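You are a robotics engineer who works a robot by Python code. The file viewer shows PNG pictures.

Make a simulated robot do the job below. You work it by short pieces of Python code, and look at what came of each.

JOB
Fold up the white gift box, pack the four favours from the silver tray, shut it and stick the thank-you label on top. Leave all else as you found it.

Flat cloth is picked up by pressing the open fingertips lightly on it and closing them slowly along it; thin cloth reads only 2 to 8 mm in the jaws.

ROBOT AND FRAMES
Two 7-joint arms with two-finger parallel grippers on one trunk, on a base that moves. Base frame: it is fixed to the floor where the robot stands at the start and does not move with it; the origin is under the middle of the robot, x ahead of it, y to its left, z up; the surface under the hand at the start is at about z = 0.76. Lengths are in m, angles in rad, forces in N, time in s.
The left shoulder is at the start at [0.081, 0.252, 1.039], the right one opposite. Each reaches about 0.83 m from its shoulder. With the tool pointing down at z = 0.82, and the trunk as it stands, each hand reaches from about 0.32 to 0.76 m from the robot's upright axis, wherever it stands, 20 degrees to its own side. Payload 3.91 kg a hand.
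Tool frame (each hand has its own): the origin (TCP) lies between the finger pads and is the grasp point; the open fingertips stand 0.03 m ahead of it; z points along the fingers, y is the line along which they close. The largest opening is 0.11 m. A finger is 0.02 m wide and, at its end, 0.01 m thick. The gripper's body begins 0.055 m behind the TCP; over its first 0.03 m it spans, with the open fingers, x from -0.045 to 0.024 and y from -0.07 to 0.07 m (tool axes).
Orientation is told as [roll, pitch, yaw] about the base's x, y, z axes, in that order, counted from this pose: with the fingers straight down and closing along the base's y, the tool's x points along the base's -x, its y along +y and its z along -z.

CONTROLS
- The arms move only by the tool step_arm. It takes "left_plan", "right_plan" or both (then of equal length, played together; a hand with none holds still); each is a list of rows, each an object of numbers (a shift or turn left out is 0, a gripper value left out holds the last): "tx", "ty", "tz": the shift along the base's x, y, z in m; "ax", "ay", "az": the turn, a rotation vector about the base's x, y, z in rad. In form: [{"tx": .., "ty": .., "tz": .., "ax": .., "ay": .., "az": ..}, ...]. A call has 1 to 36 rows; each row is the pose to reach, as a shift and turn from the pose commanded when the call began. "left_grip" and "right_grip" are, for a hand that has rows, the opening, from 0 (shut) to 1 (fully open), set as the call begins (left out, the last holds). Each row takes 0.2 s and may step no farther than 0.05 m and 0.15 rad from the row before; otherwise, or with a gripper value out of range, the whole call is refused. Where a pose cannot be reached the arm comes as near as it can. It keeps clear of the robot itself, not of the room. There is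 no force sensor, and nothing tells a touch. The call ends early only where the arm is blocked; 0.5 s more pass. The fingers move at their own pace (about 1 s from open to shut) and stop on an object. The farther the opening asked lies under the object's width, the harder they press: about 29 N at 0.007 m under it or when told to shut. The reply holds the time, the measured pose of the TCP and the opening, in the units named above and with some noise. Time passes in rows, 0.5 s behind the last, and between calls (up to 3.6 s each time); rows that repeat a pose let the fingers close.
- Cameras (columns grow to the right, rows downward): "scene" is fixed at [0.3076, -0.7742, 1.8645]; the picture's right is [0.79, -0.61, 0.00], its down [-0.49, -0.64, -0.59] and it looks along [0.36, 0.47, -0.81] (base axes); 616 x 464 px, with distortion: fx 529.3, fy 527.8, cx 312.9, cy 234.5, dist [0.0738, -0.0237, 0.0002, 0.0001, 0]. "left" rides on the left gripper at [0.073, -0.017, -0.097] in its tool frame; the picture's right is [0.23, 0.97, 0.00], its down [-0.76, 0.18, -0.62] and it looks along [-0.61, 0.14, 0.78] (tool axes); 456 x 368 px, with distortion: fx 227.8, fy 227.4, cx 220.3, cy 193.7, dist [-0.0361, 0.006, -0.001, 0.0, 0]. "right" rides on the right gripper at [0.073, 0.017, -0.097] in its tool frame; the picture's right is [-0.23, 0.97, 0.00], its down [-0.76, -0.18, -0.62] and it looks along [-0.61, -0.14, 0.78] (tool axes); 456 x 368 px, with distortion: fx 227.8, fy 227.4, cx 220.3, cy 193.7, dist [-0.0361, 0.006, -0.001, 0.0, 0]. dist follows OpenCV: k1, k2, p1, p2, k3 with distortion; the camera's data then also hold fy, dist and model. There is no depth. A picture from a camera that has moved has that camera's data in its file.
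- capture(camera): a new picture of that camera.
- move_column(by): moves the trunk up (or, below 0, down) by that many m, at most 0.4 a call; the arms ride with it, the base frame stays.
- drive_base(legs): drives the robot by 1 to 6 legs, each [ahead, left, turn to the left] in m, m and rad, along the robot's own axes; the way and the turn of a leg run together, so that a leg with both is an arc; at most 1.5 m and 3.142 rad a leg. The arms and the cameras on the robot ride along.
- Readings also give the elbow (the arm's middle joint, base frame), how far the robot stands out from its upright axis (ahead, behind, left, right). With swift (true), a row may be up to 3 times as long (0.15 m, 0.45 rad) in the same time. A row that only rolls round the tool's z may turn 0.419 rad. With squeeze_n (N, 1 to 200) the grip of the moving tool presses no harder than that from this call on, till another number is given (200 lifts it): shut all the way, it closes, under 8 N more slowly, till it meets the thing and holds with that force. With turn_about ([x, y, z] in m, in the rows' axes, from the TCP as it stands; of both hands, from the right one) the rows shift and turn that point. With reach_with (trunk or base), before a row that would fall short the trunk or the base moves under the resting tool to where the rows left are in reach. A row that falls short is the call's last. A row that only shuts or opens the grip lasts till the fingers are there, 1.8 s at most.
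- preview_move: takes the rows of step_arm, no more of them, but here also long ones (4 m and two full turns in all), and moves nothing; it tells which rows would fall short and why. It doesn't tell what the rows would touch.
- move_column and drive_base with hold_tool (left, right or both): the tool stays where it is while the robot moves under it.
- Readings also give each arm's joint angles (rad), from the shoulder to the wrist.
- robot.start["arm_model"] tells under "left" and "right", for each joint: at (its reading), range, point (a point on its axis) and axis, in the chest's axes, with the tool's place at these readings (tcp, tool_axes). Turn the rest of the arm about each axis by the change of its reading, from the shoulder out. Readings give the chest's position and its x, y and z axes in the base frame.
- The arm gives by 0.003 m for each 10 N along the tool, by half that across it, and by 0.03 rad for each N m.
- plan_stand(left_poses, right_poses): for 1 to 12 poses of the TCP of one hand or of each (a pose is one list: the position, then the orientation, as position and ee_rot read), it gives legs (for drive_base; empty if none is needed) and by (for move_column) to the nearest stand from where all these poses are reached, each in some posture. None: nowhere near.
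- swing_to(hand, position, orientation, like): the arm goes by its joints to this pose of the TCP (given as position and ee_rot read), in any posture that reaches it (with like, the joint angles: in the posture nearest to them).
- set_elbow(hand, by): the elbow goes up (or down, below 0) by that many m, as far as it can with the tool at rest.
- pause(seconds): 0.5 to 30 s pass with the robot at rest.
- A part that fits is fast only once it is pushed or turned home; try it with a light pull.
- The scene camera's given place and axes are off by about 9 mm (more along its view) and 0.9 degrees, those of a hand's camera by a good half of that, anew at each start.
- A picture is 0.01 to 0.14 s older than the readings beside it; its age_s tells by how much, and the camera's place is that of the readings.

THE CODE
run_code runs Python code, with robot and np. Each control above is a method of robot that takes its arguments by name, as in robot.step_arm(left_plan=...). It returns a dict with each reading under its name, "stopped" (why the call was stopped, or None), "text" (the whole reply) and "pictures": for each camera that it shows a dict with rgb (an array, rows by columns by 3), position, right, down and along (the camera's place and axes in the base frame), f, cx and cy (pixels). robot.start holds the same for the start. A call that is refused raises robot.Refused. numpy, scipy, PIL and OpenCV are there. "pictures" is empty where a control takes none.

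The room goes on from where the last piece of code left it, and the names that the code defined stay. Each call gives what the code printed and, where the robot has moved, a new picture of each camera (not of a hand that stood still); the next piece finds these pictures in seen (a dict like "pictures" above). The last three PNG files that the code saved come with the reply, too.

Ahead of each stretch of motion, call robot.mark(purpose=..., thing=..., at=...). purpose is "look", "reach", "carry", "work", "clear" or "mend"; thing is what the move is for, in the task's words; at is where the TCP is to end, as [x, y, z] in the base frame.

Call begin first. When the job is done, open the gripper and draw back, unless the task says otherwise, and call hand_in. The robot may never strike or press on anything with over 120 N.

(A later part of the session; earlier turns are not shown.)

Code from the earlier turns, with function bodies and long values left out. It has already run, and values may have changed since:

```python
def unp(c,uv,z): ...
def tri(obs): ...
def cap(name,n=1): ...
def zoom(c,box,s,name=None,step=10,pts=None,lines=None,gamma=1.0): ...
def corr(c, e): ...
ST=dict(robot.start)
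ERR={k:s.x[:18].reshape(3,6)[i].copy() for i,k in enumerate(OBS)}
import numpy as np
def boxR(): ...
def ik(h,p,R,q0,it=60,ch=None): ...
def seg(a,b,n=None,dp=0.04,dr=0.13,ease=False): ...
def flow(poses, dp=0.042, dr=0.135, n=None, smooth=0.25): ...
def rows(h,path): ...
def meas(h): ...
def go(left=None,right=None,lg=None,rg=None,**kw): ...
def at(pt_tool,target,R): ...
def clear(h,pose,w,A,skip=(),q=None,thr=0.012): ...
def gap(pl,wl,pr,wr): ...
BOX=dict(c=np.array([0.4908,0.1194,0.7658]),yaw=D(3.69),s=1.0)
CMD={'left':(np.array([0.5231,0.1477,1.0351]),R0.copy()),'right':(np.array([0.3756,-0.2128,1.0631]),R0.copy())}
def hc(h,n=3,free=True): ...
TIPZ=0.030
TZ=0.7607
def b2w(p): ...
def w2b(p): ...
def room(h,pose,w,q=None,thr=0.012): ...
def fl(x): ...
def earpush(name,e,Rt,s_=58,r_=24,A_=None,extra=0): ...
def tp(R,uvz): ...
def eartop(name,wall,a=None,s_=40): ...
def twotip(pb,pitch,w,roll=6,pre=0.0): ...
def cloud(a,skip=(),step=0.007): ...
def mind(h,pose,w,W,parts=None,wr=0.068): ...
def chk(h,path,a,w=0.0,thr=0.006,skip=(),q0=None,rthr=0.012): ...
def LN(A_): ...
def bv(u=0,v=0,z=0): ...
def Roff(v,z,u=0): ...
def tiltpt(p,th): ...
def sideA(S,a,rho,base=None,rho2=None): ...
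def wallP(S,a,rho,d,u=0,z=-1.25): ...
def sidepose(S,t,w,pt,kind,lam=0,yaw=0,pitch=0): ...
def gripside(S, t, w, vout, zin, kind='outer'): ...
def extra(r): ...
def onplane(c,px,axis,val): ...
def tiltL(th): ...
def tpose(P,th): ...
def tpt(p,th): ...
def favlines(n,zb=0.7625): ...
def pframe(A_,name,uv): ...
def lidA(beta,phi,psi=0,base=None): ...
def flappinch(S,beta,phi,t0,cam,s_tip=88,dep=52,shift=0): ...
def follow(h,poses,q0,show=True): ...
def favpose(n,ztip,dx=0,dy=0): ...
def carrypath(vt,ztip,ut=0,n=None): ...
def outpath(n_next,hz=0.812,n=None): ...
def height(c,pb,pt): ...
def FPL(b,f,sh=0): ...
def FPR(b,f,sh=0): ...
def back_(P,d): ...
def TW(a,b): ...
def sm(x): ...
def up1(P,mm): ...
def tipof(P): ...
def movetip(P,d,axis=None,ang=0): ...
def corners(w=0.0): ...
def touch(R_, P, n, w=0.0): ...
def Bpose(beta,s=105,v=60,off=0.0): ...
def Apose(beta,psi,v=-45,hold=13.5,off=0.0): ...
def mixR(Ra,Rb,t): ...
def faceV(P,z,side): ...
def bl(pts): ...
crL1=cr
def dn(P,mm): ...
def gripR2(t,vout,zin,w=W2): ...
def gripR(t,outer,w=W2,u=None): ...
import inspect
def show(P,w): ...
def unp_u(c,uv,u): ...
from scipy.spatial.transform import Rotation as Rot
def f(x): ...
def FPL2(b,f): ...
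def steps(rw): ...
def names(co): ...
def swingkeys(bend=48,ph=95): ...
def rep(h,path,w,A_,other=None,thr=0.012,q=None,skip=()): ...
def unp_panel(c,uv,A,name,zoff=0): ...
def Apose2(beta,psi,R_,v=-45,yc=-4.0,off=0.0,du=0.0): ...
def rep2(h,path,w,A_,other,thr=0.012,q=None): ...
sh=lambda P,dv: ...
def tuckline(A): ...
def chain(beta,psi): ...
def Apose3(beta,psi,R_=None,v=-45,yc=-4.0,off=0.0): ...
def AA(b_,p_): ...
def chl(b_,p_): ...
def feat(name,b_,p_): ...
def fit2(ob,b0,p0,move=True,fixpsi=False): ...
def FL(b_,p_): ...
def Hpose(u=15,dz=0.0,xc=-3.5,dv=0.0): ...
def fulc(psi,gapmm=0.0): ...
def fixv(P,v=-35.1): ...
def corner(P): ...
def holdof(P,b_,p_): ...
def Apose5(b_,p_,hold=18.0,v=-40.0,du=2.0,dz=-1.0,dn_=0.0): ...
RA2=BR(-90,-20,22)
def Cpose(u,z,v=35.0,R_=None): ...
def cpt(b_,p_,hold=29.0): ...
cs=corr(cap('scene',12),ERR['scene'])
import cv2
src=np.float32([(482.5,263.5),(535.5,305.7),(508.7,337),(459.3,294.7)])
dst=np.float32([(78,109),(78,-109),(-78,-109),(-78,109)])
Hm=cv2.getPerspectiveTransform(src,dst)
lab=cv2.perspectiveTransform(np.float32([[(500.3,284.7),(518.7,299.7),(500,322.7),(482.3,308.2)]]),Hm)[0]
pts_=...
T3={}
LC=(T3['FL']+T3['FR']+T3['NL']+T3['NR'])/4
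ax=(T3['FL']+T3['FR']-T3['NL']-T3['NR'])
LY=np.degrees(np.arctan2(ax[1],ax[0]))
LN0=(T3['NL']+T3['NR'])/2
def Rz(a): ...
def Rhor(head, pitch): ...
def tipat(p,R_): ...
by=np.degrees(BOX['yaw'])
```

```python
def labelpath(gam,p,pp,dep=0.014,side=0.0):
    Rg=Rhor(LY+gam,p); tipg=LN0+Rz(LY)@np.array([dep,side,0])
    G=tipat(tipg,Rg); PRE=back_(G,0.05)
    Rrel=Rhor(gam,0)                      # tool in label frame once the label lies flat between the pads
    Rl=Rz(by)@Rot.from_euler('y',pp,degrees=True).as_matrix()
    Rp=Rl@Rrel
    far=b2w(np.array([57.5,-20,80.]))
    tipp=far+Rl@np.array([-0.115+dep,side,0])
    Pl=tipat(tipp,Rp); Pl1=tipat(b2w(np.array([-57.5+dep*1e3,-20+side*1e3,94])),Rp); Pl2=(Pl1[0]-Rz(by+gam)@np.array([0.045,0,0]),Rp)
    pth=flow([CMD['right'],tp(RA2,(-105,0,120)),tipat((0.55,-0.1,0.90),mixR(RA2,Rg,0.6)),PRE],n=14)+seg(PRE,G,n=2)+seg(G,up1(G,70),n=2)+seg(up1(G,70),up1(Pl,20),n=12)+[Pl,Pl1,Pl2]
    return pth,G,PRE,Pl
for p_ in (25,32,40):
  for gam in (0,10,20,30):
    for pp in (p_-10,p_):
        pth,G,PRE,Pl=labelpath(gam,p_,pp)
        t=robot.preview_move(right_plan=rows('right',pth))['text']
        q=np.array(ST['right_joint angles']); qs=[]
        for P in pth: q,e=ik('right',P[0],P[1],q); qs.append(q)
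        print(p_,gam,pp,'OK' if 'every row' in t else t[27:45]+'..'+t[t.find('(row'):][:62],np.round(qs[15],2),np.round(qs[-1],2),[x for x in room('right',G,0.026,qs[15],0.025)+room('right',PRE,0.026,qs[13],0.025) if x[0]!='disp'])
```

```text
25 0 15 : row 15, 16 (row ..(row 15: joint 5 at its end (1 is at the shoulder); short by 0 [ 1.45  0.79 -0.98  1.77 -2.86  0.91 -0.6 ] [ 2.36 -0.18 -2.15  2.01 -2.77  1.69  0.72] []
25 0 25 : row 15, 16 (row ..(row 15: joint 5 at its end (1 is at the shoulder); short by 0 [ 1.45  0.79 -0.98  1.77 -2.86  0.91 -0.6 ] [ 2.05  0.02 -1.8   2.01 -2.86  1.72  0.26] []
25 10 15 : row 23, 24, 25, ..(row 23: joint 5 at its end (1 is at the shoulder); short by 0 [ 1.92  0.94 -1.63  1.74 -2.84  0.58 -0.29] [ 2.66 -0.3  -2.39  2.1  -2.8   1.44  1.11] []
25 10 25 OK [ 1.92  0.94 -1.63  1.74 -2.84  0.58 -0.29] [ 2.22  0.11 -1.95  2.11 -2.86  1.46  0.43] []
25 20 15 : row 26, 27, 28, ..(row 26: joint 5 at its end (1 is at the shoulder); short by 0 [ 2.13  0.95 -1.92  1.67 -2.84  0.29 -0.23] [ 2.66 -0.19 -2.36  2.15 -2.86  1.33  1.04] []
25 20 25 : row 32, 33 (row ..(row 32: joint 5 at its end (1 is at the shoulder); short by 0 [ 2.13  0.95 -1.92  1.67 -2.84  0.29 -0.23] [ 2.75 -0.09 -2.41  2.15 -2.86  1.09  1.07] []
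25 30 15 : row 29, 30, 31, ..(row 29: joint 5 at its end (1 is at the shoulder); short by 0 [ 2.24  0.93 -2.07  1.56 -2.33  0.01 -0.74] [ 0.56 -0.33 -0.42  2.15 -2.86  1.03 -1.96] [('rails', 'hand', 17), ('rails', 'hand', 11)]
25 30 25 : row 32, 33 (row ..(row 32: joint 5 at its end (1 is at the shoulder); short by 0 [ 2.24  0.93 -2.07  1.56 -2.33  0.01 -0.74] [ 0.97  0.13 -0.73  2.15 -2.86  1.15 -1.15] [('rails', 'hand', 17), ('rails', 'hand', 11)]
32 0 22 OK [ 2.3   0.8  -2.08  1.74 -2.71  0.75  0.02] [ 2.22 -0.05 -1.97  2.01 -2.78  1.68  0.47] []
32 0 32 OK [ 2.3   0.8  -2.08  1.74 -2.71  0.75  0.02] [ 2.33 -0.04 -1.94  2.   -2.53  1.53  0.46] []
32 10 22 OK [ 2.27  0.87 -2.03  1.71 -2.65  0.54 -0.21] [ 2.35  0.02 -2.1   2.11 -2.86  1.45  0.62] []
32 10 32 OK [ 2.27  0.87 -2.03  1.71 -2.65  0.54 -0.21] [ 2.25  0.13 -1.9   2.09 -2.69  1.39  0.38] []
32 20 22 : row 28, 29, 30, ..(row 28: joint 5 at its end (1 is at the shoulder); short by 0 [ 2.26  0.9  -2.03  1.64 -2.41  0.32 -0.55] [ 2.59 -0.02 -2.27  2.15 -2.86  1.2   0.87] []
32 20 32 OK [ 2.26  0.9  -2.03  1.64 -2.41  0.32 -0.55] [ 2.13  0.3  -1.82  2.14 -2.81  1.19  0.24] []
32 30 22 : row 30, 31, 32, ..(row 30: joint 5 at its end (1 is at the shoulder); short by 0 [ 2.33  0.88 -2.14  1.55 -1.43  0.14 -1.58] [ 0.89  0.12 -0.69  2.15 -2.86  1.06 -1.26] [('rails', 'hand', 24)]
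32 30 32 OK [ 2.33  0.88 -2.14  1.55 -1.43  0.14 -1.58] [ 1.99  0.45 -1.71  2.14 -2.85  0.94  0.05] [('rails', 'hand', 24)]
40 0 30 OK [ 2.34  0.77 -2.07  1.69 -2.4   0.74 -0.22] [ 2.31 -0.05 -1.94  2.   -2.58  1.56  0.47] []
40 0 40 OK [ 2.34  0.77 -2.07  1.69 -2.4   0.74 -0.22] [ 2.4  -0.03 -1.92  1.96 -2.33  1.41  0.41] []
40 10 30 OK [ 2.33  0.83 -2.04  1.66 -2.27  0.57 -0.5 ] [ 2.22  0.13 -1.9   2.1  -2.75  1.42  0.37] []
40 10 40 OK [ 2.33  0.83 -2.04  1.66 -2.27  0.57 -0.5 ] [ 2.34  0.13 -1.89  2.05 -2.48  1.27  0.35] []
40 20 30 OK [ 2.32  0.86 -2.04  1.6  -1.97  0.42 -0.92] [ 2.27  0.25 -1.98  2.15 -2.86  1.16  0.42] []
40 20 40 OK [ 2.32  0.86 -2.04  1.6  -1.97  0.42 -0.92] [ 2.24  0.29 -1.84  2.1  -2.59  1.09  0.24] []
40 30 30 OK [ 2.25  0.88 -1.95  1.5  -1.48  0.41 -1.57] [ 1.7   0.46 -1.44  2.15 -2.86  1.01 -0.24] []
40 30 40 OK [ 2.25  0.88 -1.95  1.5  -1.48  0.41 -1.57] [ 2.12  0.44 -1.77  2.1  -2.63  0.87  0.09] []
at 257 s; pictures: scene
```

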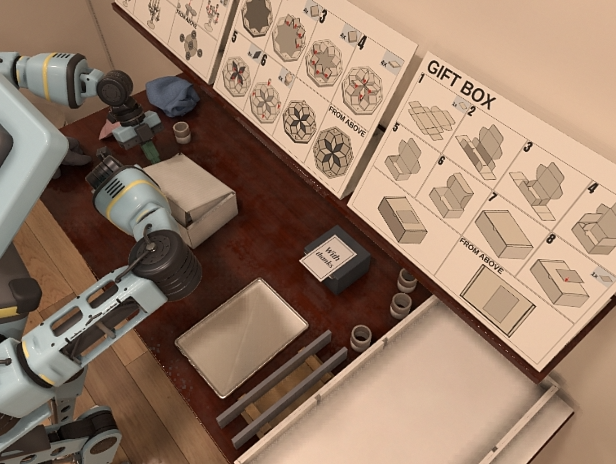

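```python
for p_,pp in ((28,22),(30,20),(30,22),(30,24)):
    pth,G,PRE,Pl=labelpath(0,p_,pp); t=robot.preview_move(right_plan=rows('right',pth))['text']; print(p_,pp,t[:150])
RLc=CMD['left'][1]
def Lc(u,v,z,R_=None): return at(np.array([0.010,-0.009,TIPZ]),b2w(np.array([u,v,z])),RLc if R_ is None else R_)
def lidpt(b_,s_=125,hu=81.5,hz=79.5):
    return hu-s_*np.sin(np.radians(b_))+1.3*np.cos(np.radians(b_)), hz+s_*np.cos(np.radians(b_))+1.3
PLn=CMD['left']; c0=w2b(PLn[0]+PLn[1]@np.array([0.010,-0.009,TIPZ])); print(np.round(c0,1))
U1=(PLn[0]+boxR()@np.array([0,3.5,19])*1e-3,RLc)
u1,z1=lidpt(73.3)
appr=flow([U1,Lc(-5,121,115),Lc(-25,100,136),Lc(u1+1,72,z1+12),Lc(u1,70,z1+1)],n=8,smooth=0.15)
arc=[Lc(lidpt(b_,hu=h_)[0],70,lidpt(b_)[1]-d_) for b_,h_,d_ in [(76,81.5,2),(80,81,3),(84,80.5,3),(88,80,3),(91,79.5,3),(91.8,79.3,3.3)]]
pl=[U1]+appr+arc
Rg=Rhor(LY,30); tipg=LN0+Rz(LY)@np.array([0.014,0,0]); G=tipat(tipg,Rg)
PRE=(G[0]-Rz(LY)@np.array([0.045,0,0])+np.array([0,0,0.020]),Rg)
pr=flow([CMD['right'],tp(RA2,(-108,5,112)),tipat((0.53,-0.07,0.895),mixR(RA2,Rg,0.45)),tipat((0.60,-0.22,0.875),mixR(RA2,Rg,0.9)),PRE],n=len(pl),smooth=0.2)
Ak=lidA(73.3,88,97)
qL=np.array(ST['left_joint angles']); qR=np.array(ST['right_joint angles'])
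for i,(a,b) in enumerate(zip(pl,pr)):
    qL,e1=ik('left',a[0],a[1],qL); qR,e2=ik('right',b[0],b[1],qR)
    print(i,show(a,0)[0],np.round(tipof(b),3),gap(a,0,b,0.026),'L',[(x,y,float(z)) for x,y,z in clear('left',a,0,Ak,q=qL,thr=0.008)][:3] if i<9 else '','R',[(x,y,float(z)) for x,y,z in clear('right',b,0.026,Ak,q=qR,thr=0.015)],room('right',b,0.026,qR,0.025))
print(np.round(w2b(pl[-1][0]+pl[-1][1]@np.array([0.010,-0.009,TIPZ])),1))
print(steps(rows('left',pl)),steps(rows('right',pr)),robot.preview_move(left_plan=rows('left',pl),right_plan=rows('right',pr))['text'][:300])
print([(x,y,float(z)) for x,y,z in clear('right',CMD['right'],0.026,Ak,thr=0.02)])
```

```text
28 22 every row is in reach
30 20 every row is in reach
30 22 every row is in reach
30 24 every row is in reach
[  1.1 116.3  58.6]
0 [  9.1 110.   81.6] [0.478 0.14  0.862] 80.3 L [('lid', 'f+', 7.1), ('dL', 'f+', 3.3), ('dL', 'f-', 4.2)] R [('tuck', 'f+', 9.7)] []
1 [  7.5 110.3  91.7] [0.476 0.11  0.874] 104.1 L [('lid', 'f+', 3.9), ('lid', 'f-', 5.6), ('dL', 'f+', 4.0)] R [] []
2 [  4.1 110.3 109.6] [0.485 0.076 0.879] 121.6 L [] R [] []
3 [ -2.2 105.5 123.9] [0.496 0.042 0.882] 135.9 L [] R [] []
4 [-11.5  95.6 134. ] [0.506 0.007 0.886] 149.0 L [] R [] []
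5 [-19.7  83.  137.5] [ 0.517 -0.027  0.89 ] 163.0 L [] R [] []
6 [-25.9  69.2 133.7] [ 0.528 -0.061  0.894] 177.4 L [] R [] []
7 [-29.   62.  126.3] [ 0.542 -0.094  0.892] 197.1 L [] R [] []
8 [-29.8  60.2 121.9] [ 0.557 -0.127  0.887] 221.7 L [('lid', 'f+', 7.3), ('lid', 'f-', 4.6)] R [] []
9 [-31.5  60.2 113.2] [ 0.572 -0.16   0.883] 249.0 L  R [] []
10 [-33.9  60.2 103.7] [ 0.587 -0.192  0.878] 277.0 L  R [] []
11 [-35.7  60.2  95.1] [ 0.605 -0.221  0.873] 303.0 L  R [] []
12 [-36.9  60.2  86.4] [ 0.633 -0.239  0.864] 321.1 L  R [] []
13 [-37.5  60.2  79.8] [ 0.656 -0.253  0.857] 334.6 L  R [] []
14 [-37.7  60.2  77.8] [ 0.666 -0.259  0.853] 340.6 L  R [] []
[-45.7  70.   73.6]
(np.float64(0.0193), 0.0) (np.float64(0.0348), 0.081) every row is in reach
[('F', 'f+', 14.0), ('lid', 'f+', 12.9), ('lid', 'g+', 7.4), ('tuck', 'f+', 1.8), ('tuck', 'g+', 7.0)]
at 257 s; pictures: scene
```

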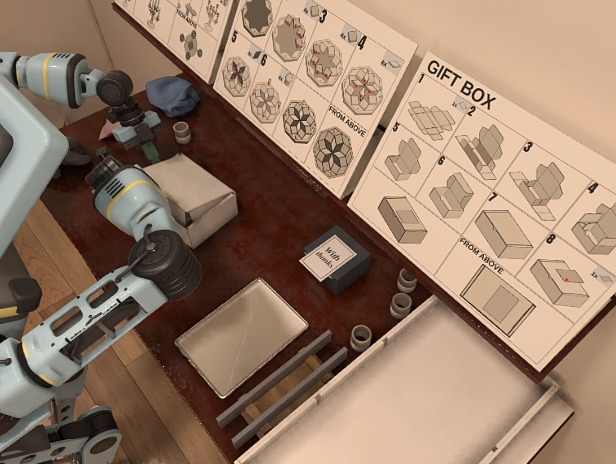

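```python
U1=(PLn[0]+boxR()@np.array([0,4.0,20])*1e-3,RLc)
appr=flow([U1,Lc(0,127,92),Lc(-8,127,120),Lc(-25,102,138),Lc(u1+1,72,z1+12),Lc(u1,70,z1+1)],n=8,smooth=0.12)
pl=[U1]+appr+arc
print([[(x,y,float(z)) for x,y,z in clear('left',a,0,Ak,thr=0.008)][:2] for a in pl[:8]],steps(rows('left',pl)))
robot.mark(purpose='work',thing='lid of the gift box: press it shut',at=[float(x) for x in pl[-1][0]])
r=go(left=pl,right=pr)
print(np.round(w2b(meas('left')[0]+meas('left')[1]@np.array([0.010,-0.009,TIPZ])),1))
cs=corr(cap('scene',6),ERR['scene']); cl=hc('left',6,free=False); cr=hc('right',6,free=True)
HG=np.array([79.5,0,77.7])
zoom(cs,(115,140,245,270),8,'s.png')
zoom(cl,(0,0,456,368),2.5,'l.png',lines=FL(91,88))
zoom(cr,(0,0,456,368),2.5,'r.png')
```

```text
[[('lid', 'f+', 7.1), ('dL', 'f+', 3.9)], [('lid', 'f+', 7.9)], [], [], [], [], [], []] (np.float64(0.0204), 0.0)
left t 261.4 pos [0.5291 0.1977 0.8676] err mm [-0.7  0.9  0.1] rot err deg [ 0.1  0.1 -0.1] w 0.0 q [2.452, 0.88, -1.974, 1.813, 1.995, -1.011, -0.688]
right t 261.4 pos [ 0.6406 -0.2603  0.8667] err mm [ 0.8  0.3 -1.6] rot err deg [ 0.1 -0.  -0.1] w 0.0 q [2.372, 0.916, -2.101, 1.969, -2.782, 0.853, 0.065]
["left joints allow a turn about the tool's z of: [2.269, -4.014]", "right joints allow a turn about the tool's z of: [4.189, -3.316]"]
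[-46.2  71.1  73.7]
at 261 s; pictures: scene, right, left, s.png, l.png, r.png
```

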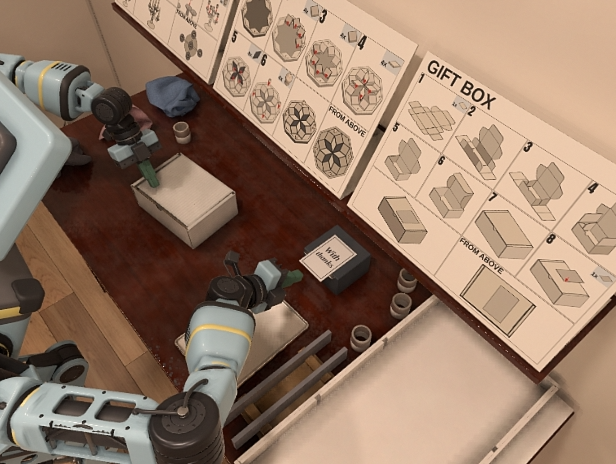

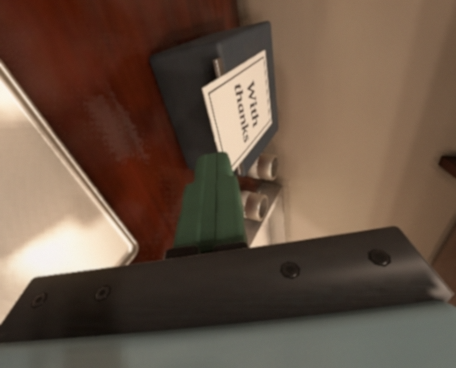

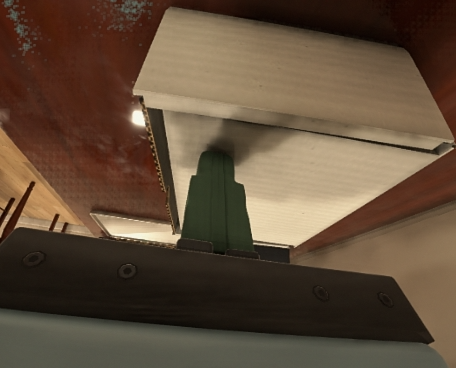

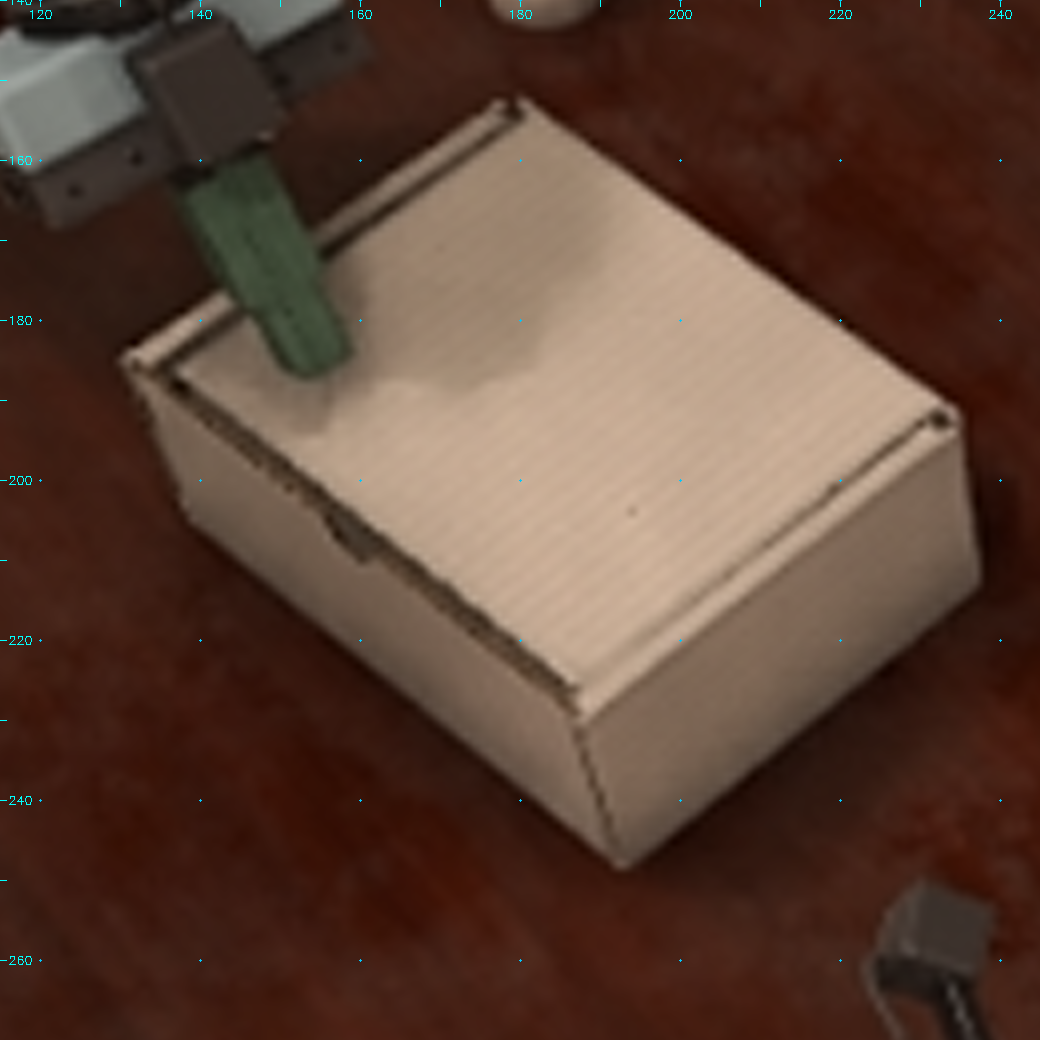

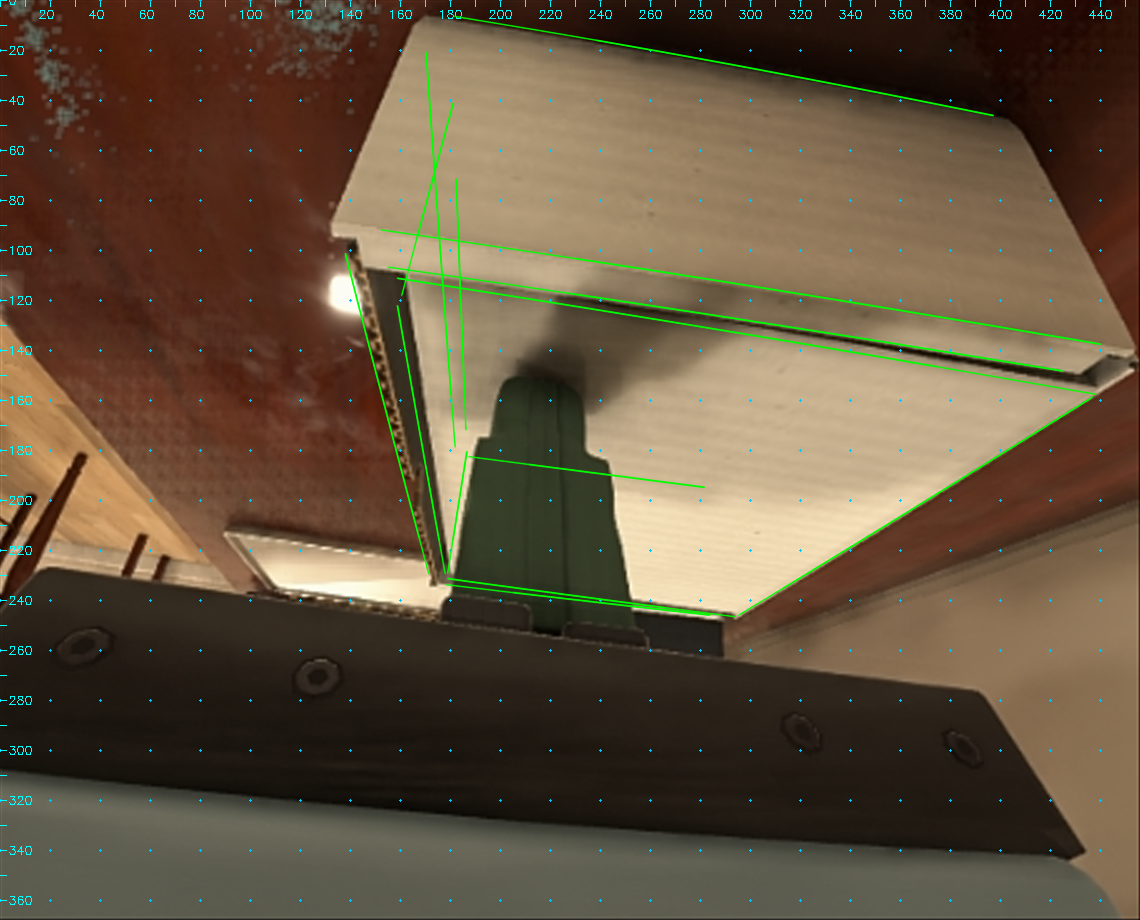

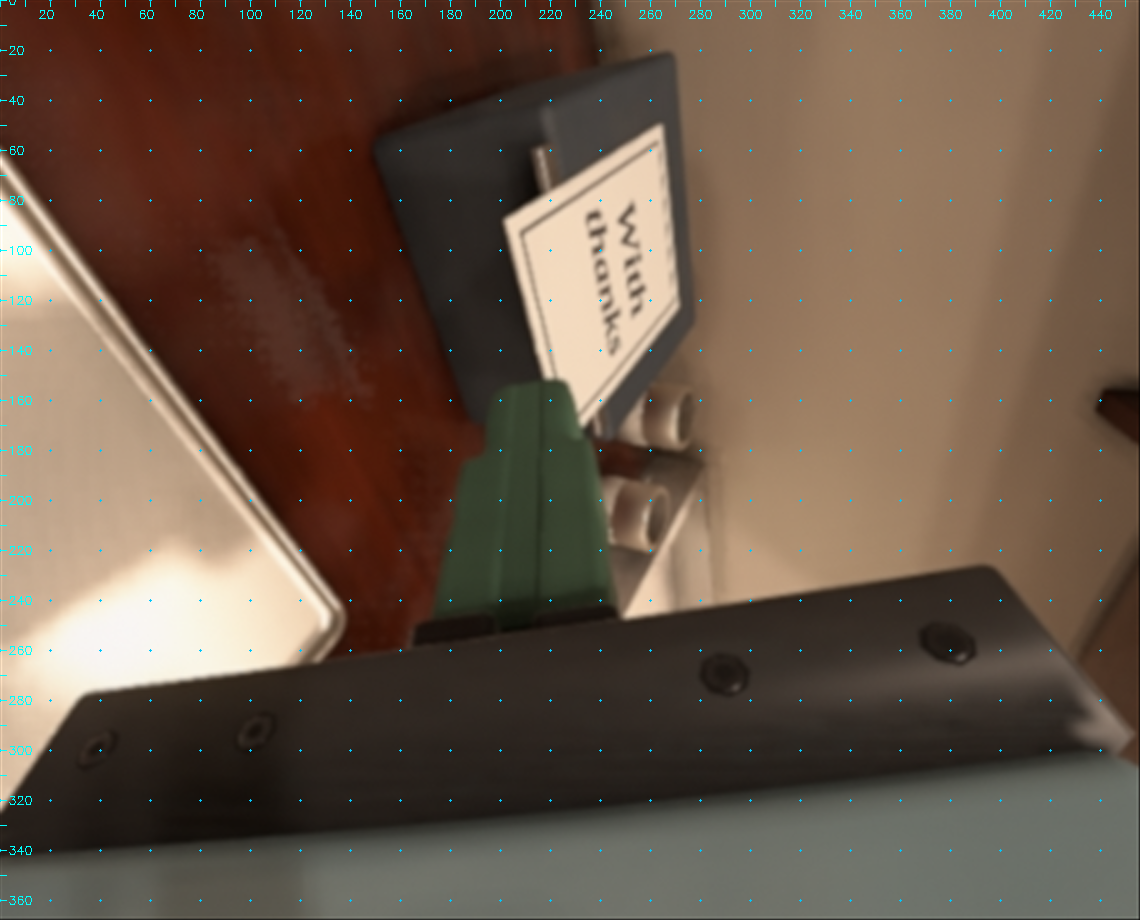

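```python
cr=hc('right',8,free=True); crL2=cr
zoom(cr,(180,10,300,185),6.5,'r.png',step=10)
new={'NL':(201.2,87.0),'FL':(265.2,49.2),'FR':(272.5,123.0),'barL':(215,58.6)}
for n_,uv in new.items():
    a,b=pts_[n_]
    for nm,o in (('scene+near',[(cs,a),(cr,uv)]),('far+near',[(crL1,b),(cr,uv)]),('all',[(cs,a),(crL1,b),(cr,uv)])):
        x=tri(o); print(n_,nm,np.round(x[0],4),np.round(np.abs(x[1]).max(),1))
```

```text
NL scene+near [ 0.6941 -0.2169  0.8342] 0.0
NL far+near [ 0.6912 -0.2163  0.8351] 1.6
NL all [ 0.6936 -0.217   0.8335] 1.1
FL scene+near [ 0.8101 -0.2087  0.8351] 0.3
FL far+near [ 0.8091 -0.2085  0.8345] 0.8
FL all [ 0.8102 -0.2085  0.8343] 0.9
FR scene+near [ 0.8163 -0.2862  0.8351] 0.3
FR far+near [ 0.8124 -0.2843  0.8367] 0.2
FR all [ 0.8162 -0.2862  0.8348] 0.5
barL scene+near [ 0.7195 -0.2038  0.8324] 0.3
barL far+near [ 0.7164 -0.2033  0.8335] 1.3
barL all [ 0.7191 -0.2039  0.8318] 1.1
at 261 s; pictures: r.png
```

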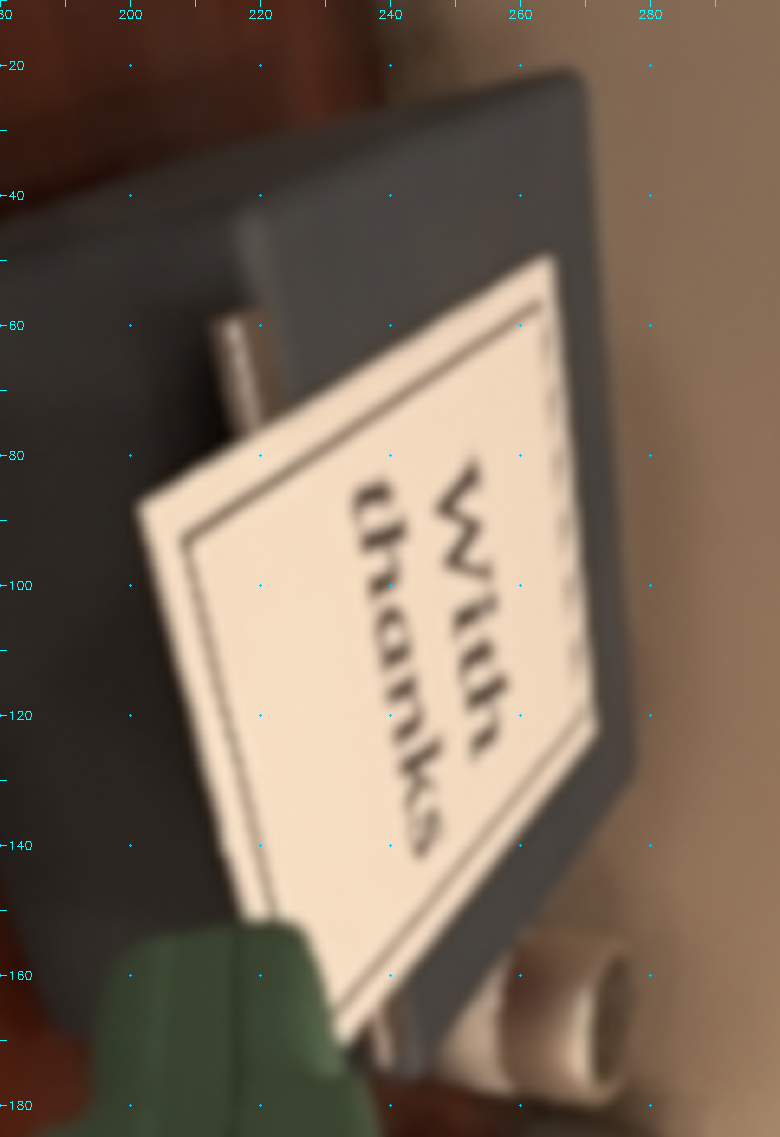

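```python
LN0=np.array([0.6968,-0.2562,0.8345]); fwd=Rz(LY)@np.array([1.,0,0]); UP=np.array([0,0,1.])
DEP=0.016
G=tipat(LN0+fwd*DEP-UP*0.0025,Rg)
def off_(P,b,u): return (P[0]-fwd*b*1e-3+UP*u*1e-3,P[1])
pr=[off_(G,45,19),off_(G,40,13),off_(G,29,7),off_(G,15,2.5),off_(G,5,0.5),G]
pl=flow([CMD['left'],Lc(-44,70,92),Lc(-10,66,115),Lc(40,60,120)],n=6,smooth=0.2)
print([show(P,0)[0] for P in pl],steps(rows('left',pl)),robot.preview_move(left_plan=rows('left',pl),right_plan=rows('right',pr))['text'][:200])
robot.mark(purpose='reach',thing='thank-you label',at=[float(x) for x in G[0]])
r=go(left=pl,right=pr,rg=0.030/0.11)
cs=corr(cap('scene',6),ERR['scene']); cl=hc('left',6,free=True); cr=hc('right',6,free=True)
zoom(cs,(115,140,385,310),4.3,'s.png')
zoom(cl,(0,0,456,368),2.5,'l.png',lines=FL(91,88))
lab0=[np.array([T3[k]*[1,1,0]+[0,0,0.8345] for k in ('NL','FL','FR','NR')])]
zoom(cr,(120,0,340,270),4,'r.png',lines=lab0)
```

```text
[array([-34.9,  60. ,  88.9]), array([-21.8,  58.5, 105.4]), array([ -1.5,  56.1, 116.7]), array([ 21.1,  53.4, 121.5]), array([ 39.8,  51.2, 123.4]), array([ 48. ,  50.2, 124.2])] (np.float64(0.0235), 0.0) every row is in reach
left t 263.1 pos [0.6164 0.2028 0.9142] err mm [ 0.  -1.7 -0. ] rot err deg [ 0.1  0.2 -0.2] w 0.0 q [2.416, 0.7, -1.88, 1.386, 2.135, -1.192, -0.901]
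right t 263.1 pos [ 0.6867 -0.2573  0.847 ] err mm [-0.1 -0.3 -0. ] rot err deg [ 0.1 -0.  -0.1] w 0.03 q [2.283, 0.808, -2.073, 1.754, -2.791, 0.752, 0.07]
["left joints allow a turn about the tool's z of: [2.094, -4.189]", "right joints allow a turn about the tool's z of: [4.189, -3.316]"]
at 263 s; pictures: scene, right, left, s.png, l.png, r.png
```

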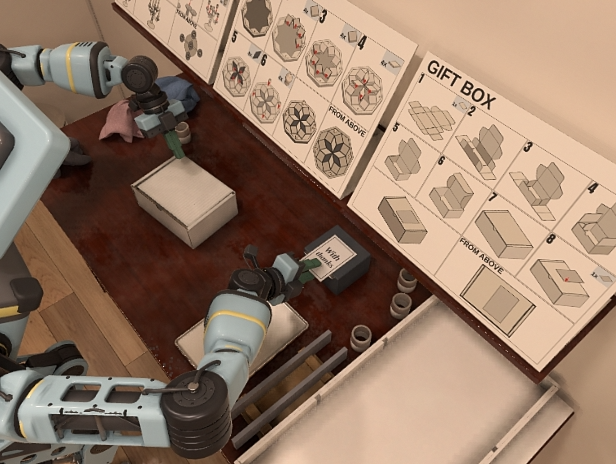

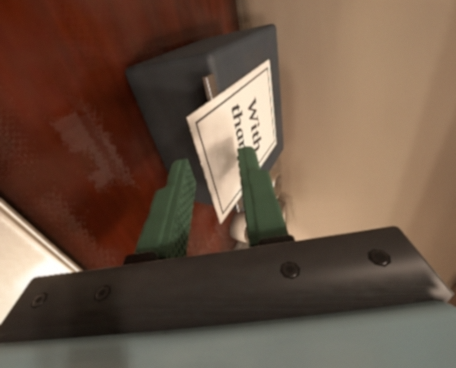

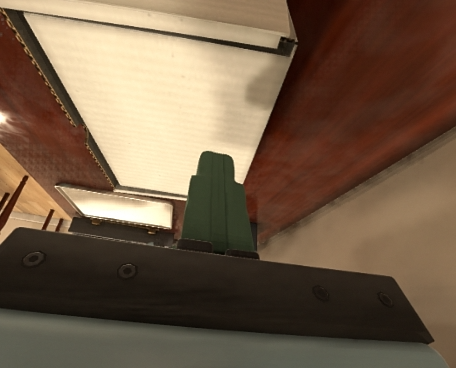

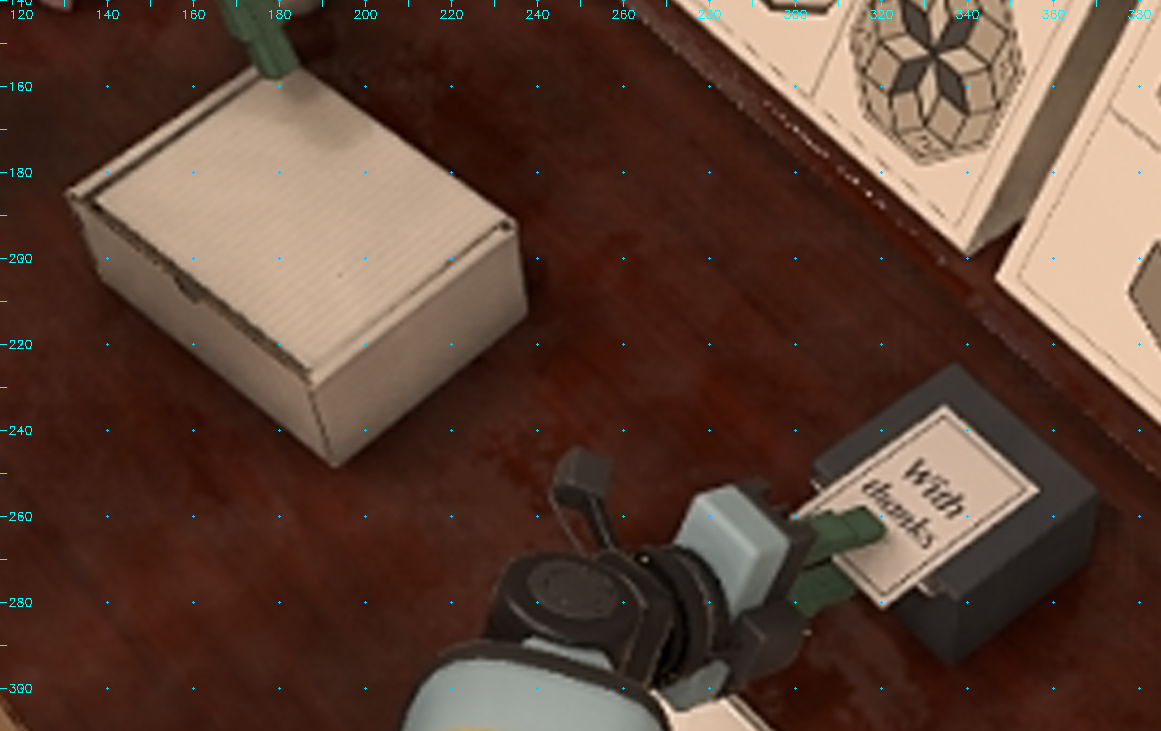

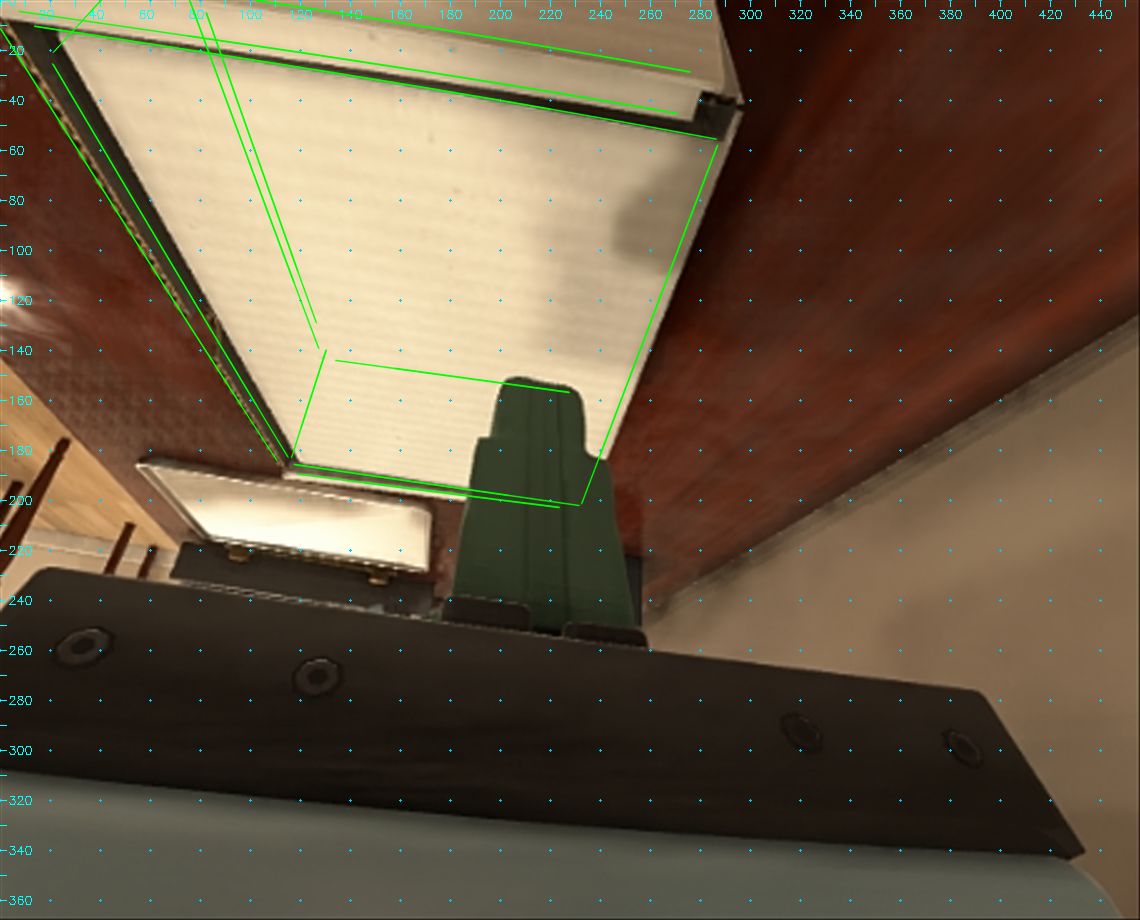

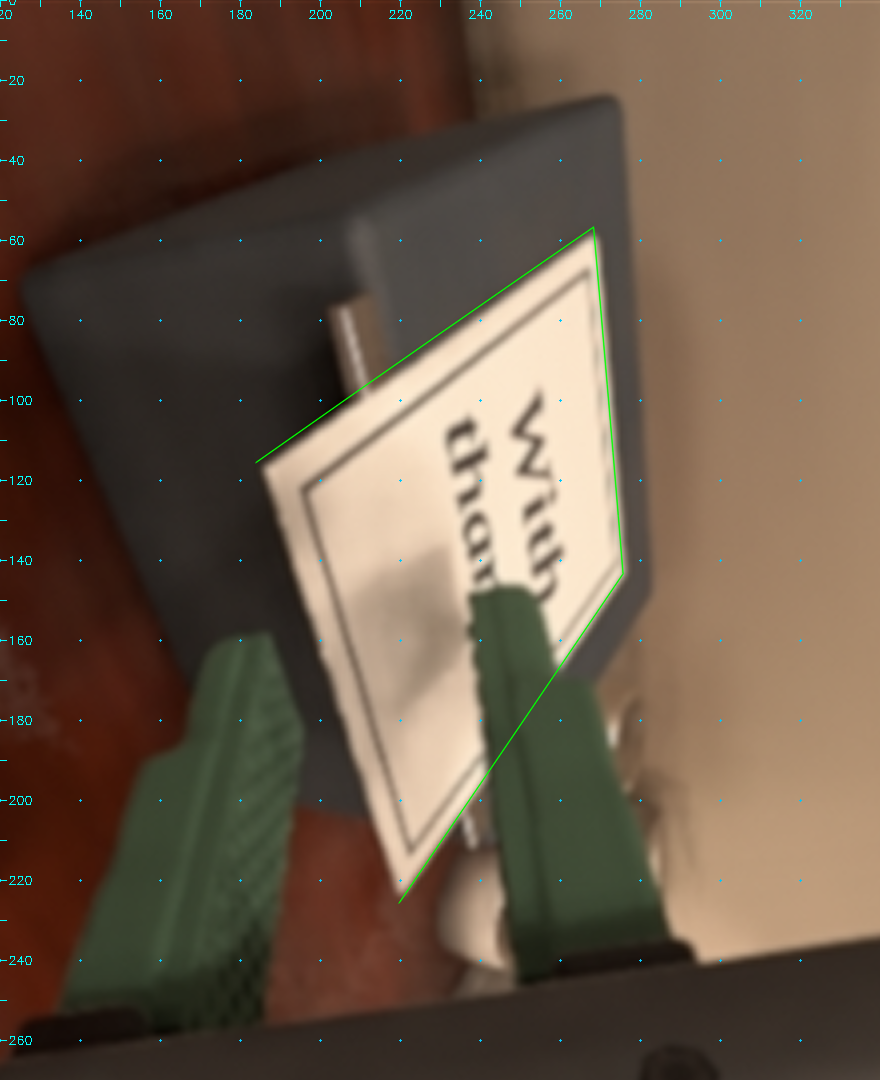

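```python
robot.mark(purpose='reach',thing='thank-you label',at=[float(x) for x in G[0]])
r=go(right=[G],rg=0.0)
cs=corr(cap('scene',6),ERR['scene']); cr=hc('right',6,free=False)
zoom(cs,(270,215,385,305),9,'s.png')
zoom(cr,(120,0,340,270),4,'r.png',lines=lab0)
```

```text
left t 263.9 pos [0.6152 0.205  0.9147] err mm [-1.2  0.5  0.5] rot err deg [ 0.1 -0.  -0.1] w 0.0 q [2.416, 0.702, -1.881, 1.388, 2.135, -1.19, -0.899]
right t 263.9 pos [ 0.6875 -0.2555  0.8583] err mm [ 0.7  1.5 11.3] rot err deg [ 0.1 -2.   0. ] w 0.0011 q [2.283, 0.817, -2.061, 1.765, -2.824, 0.763, 0.082]
["right joints allow a turn about the tool's z of: [4.189, -3.316]"]
at 264 s; pictures: scene, right, s.png, r.png
```

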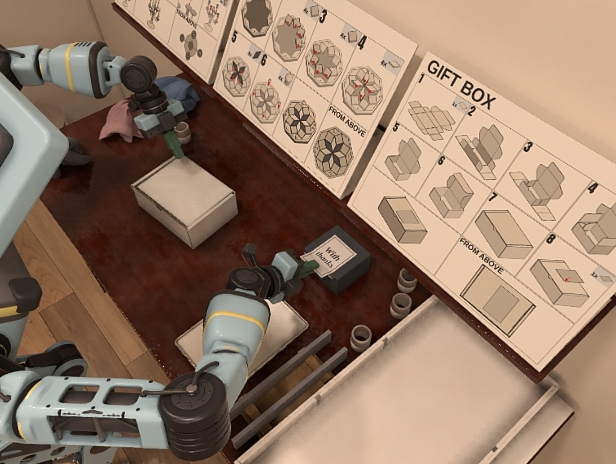

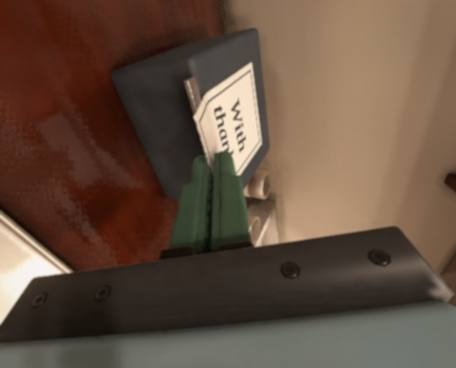

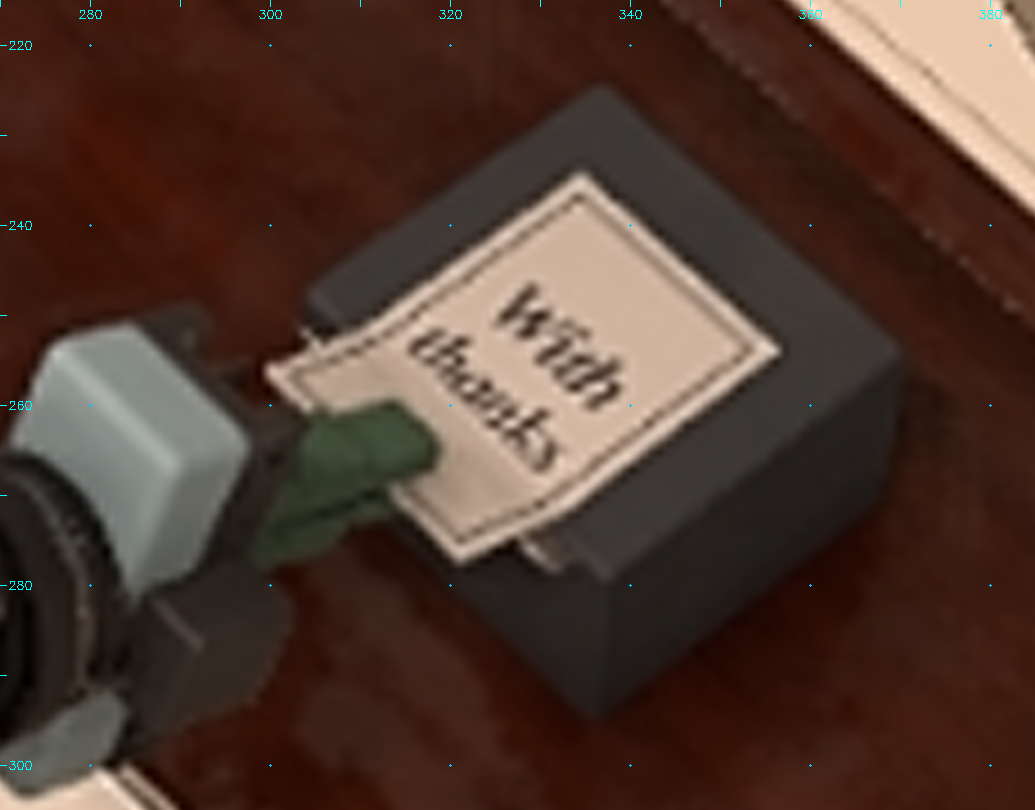

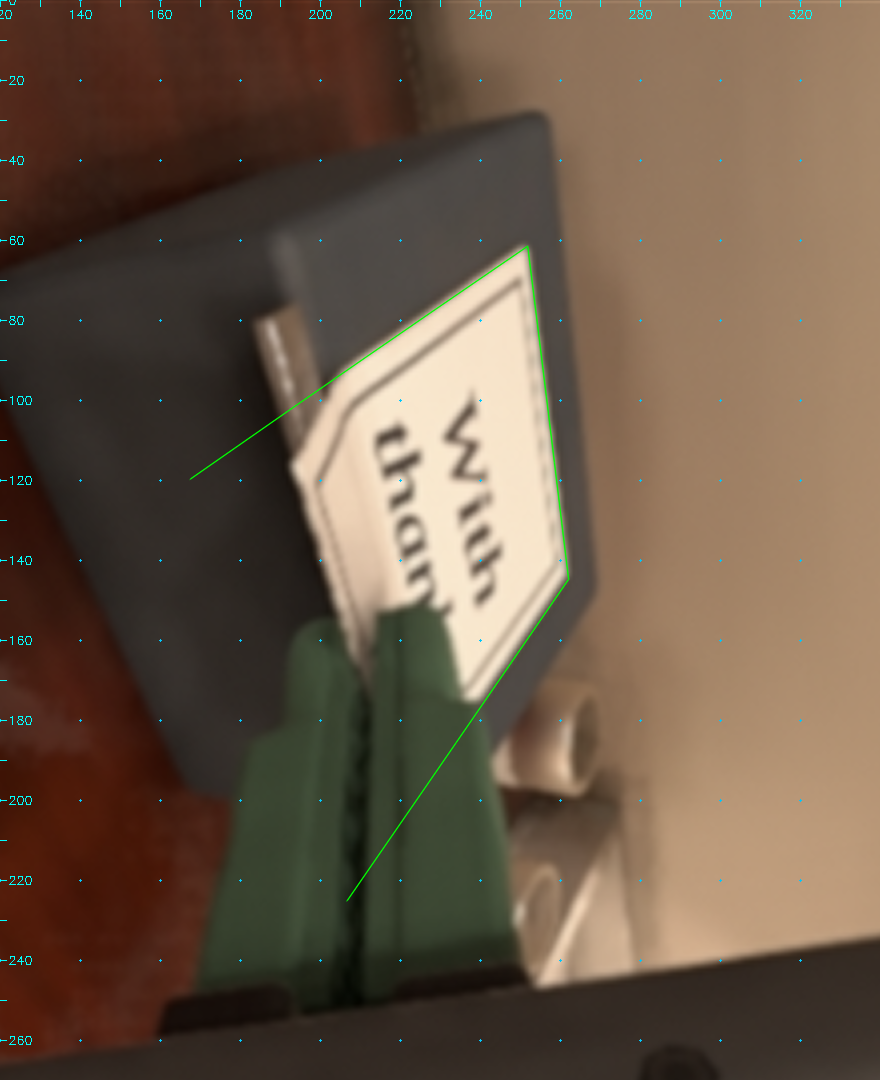

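```python
def pe(s_,al=45): return off_(G,-(1.0+s_*(1-np.cos(np.radians(al)))),12+s_*np.sin(np.radians(al)))
pr=[pe(0),pe(12),pe(28),pe(45)]
robot.mark(purpose='work',thing='thank-you label: peel it off its backing',at=[float(x) for x in pr[-1][0]])
r=go(right=pr)
cs=corr(cap('scene',6),ERR['scene']); cr=hc('right',6,free=False)
zoom(cs,(270,205,385,305),9,'s.png')
zoom(cr,(80,0,340,270),4,'r.png',lines=lab0)
```

```text
left t 265.0 pos [0.6156 0.2044 0.9144] err mm [-0.8 -0.1  0.2] rot err deg [ 0.1  0.1 -0.1] w 0.0 q [2.423, 0.702, -1.88, 1.389, 2.135, -1.194, -0.897]
right t 265.0 pos [ 0.7021 -0.2547  0.8914] err mm [1.1 1.2 0.6] rot err deg [ 0.1 -0.1  0. ] w 0.0001 q [2.398, 0.791, -2.091, 1.731, -2.634, 0.731, -0.026]
["right joints allow a turn about the tool's z of: [4.189, -3.491]"]
at 265 s; pictures: scene, right, s.png, r.png
```

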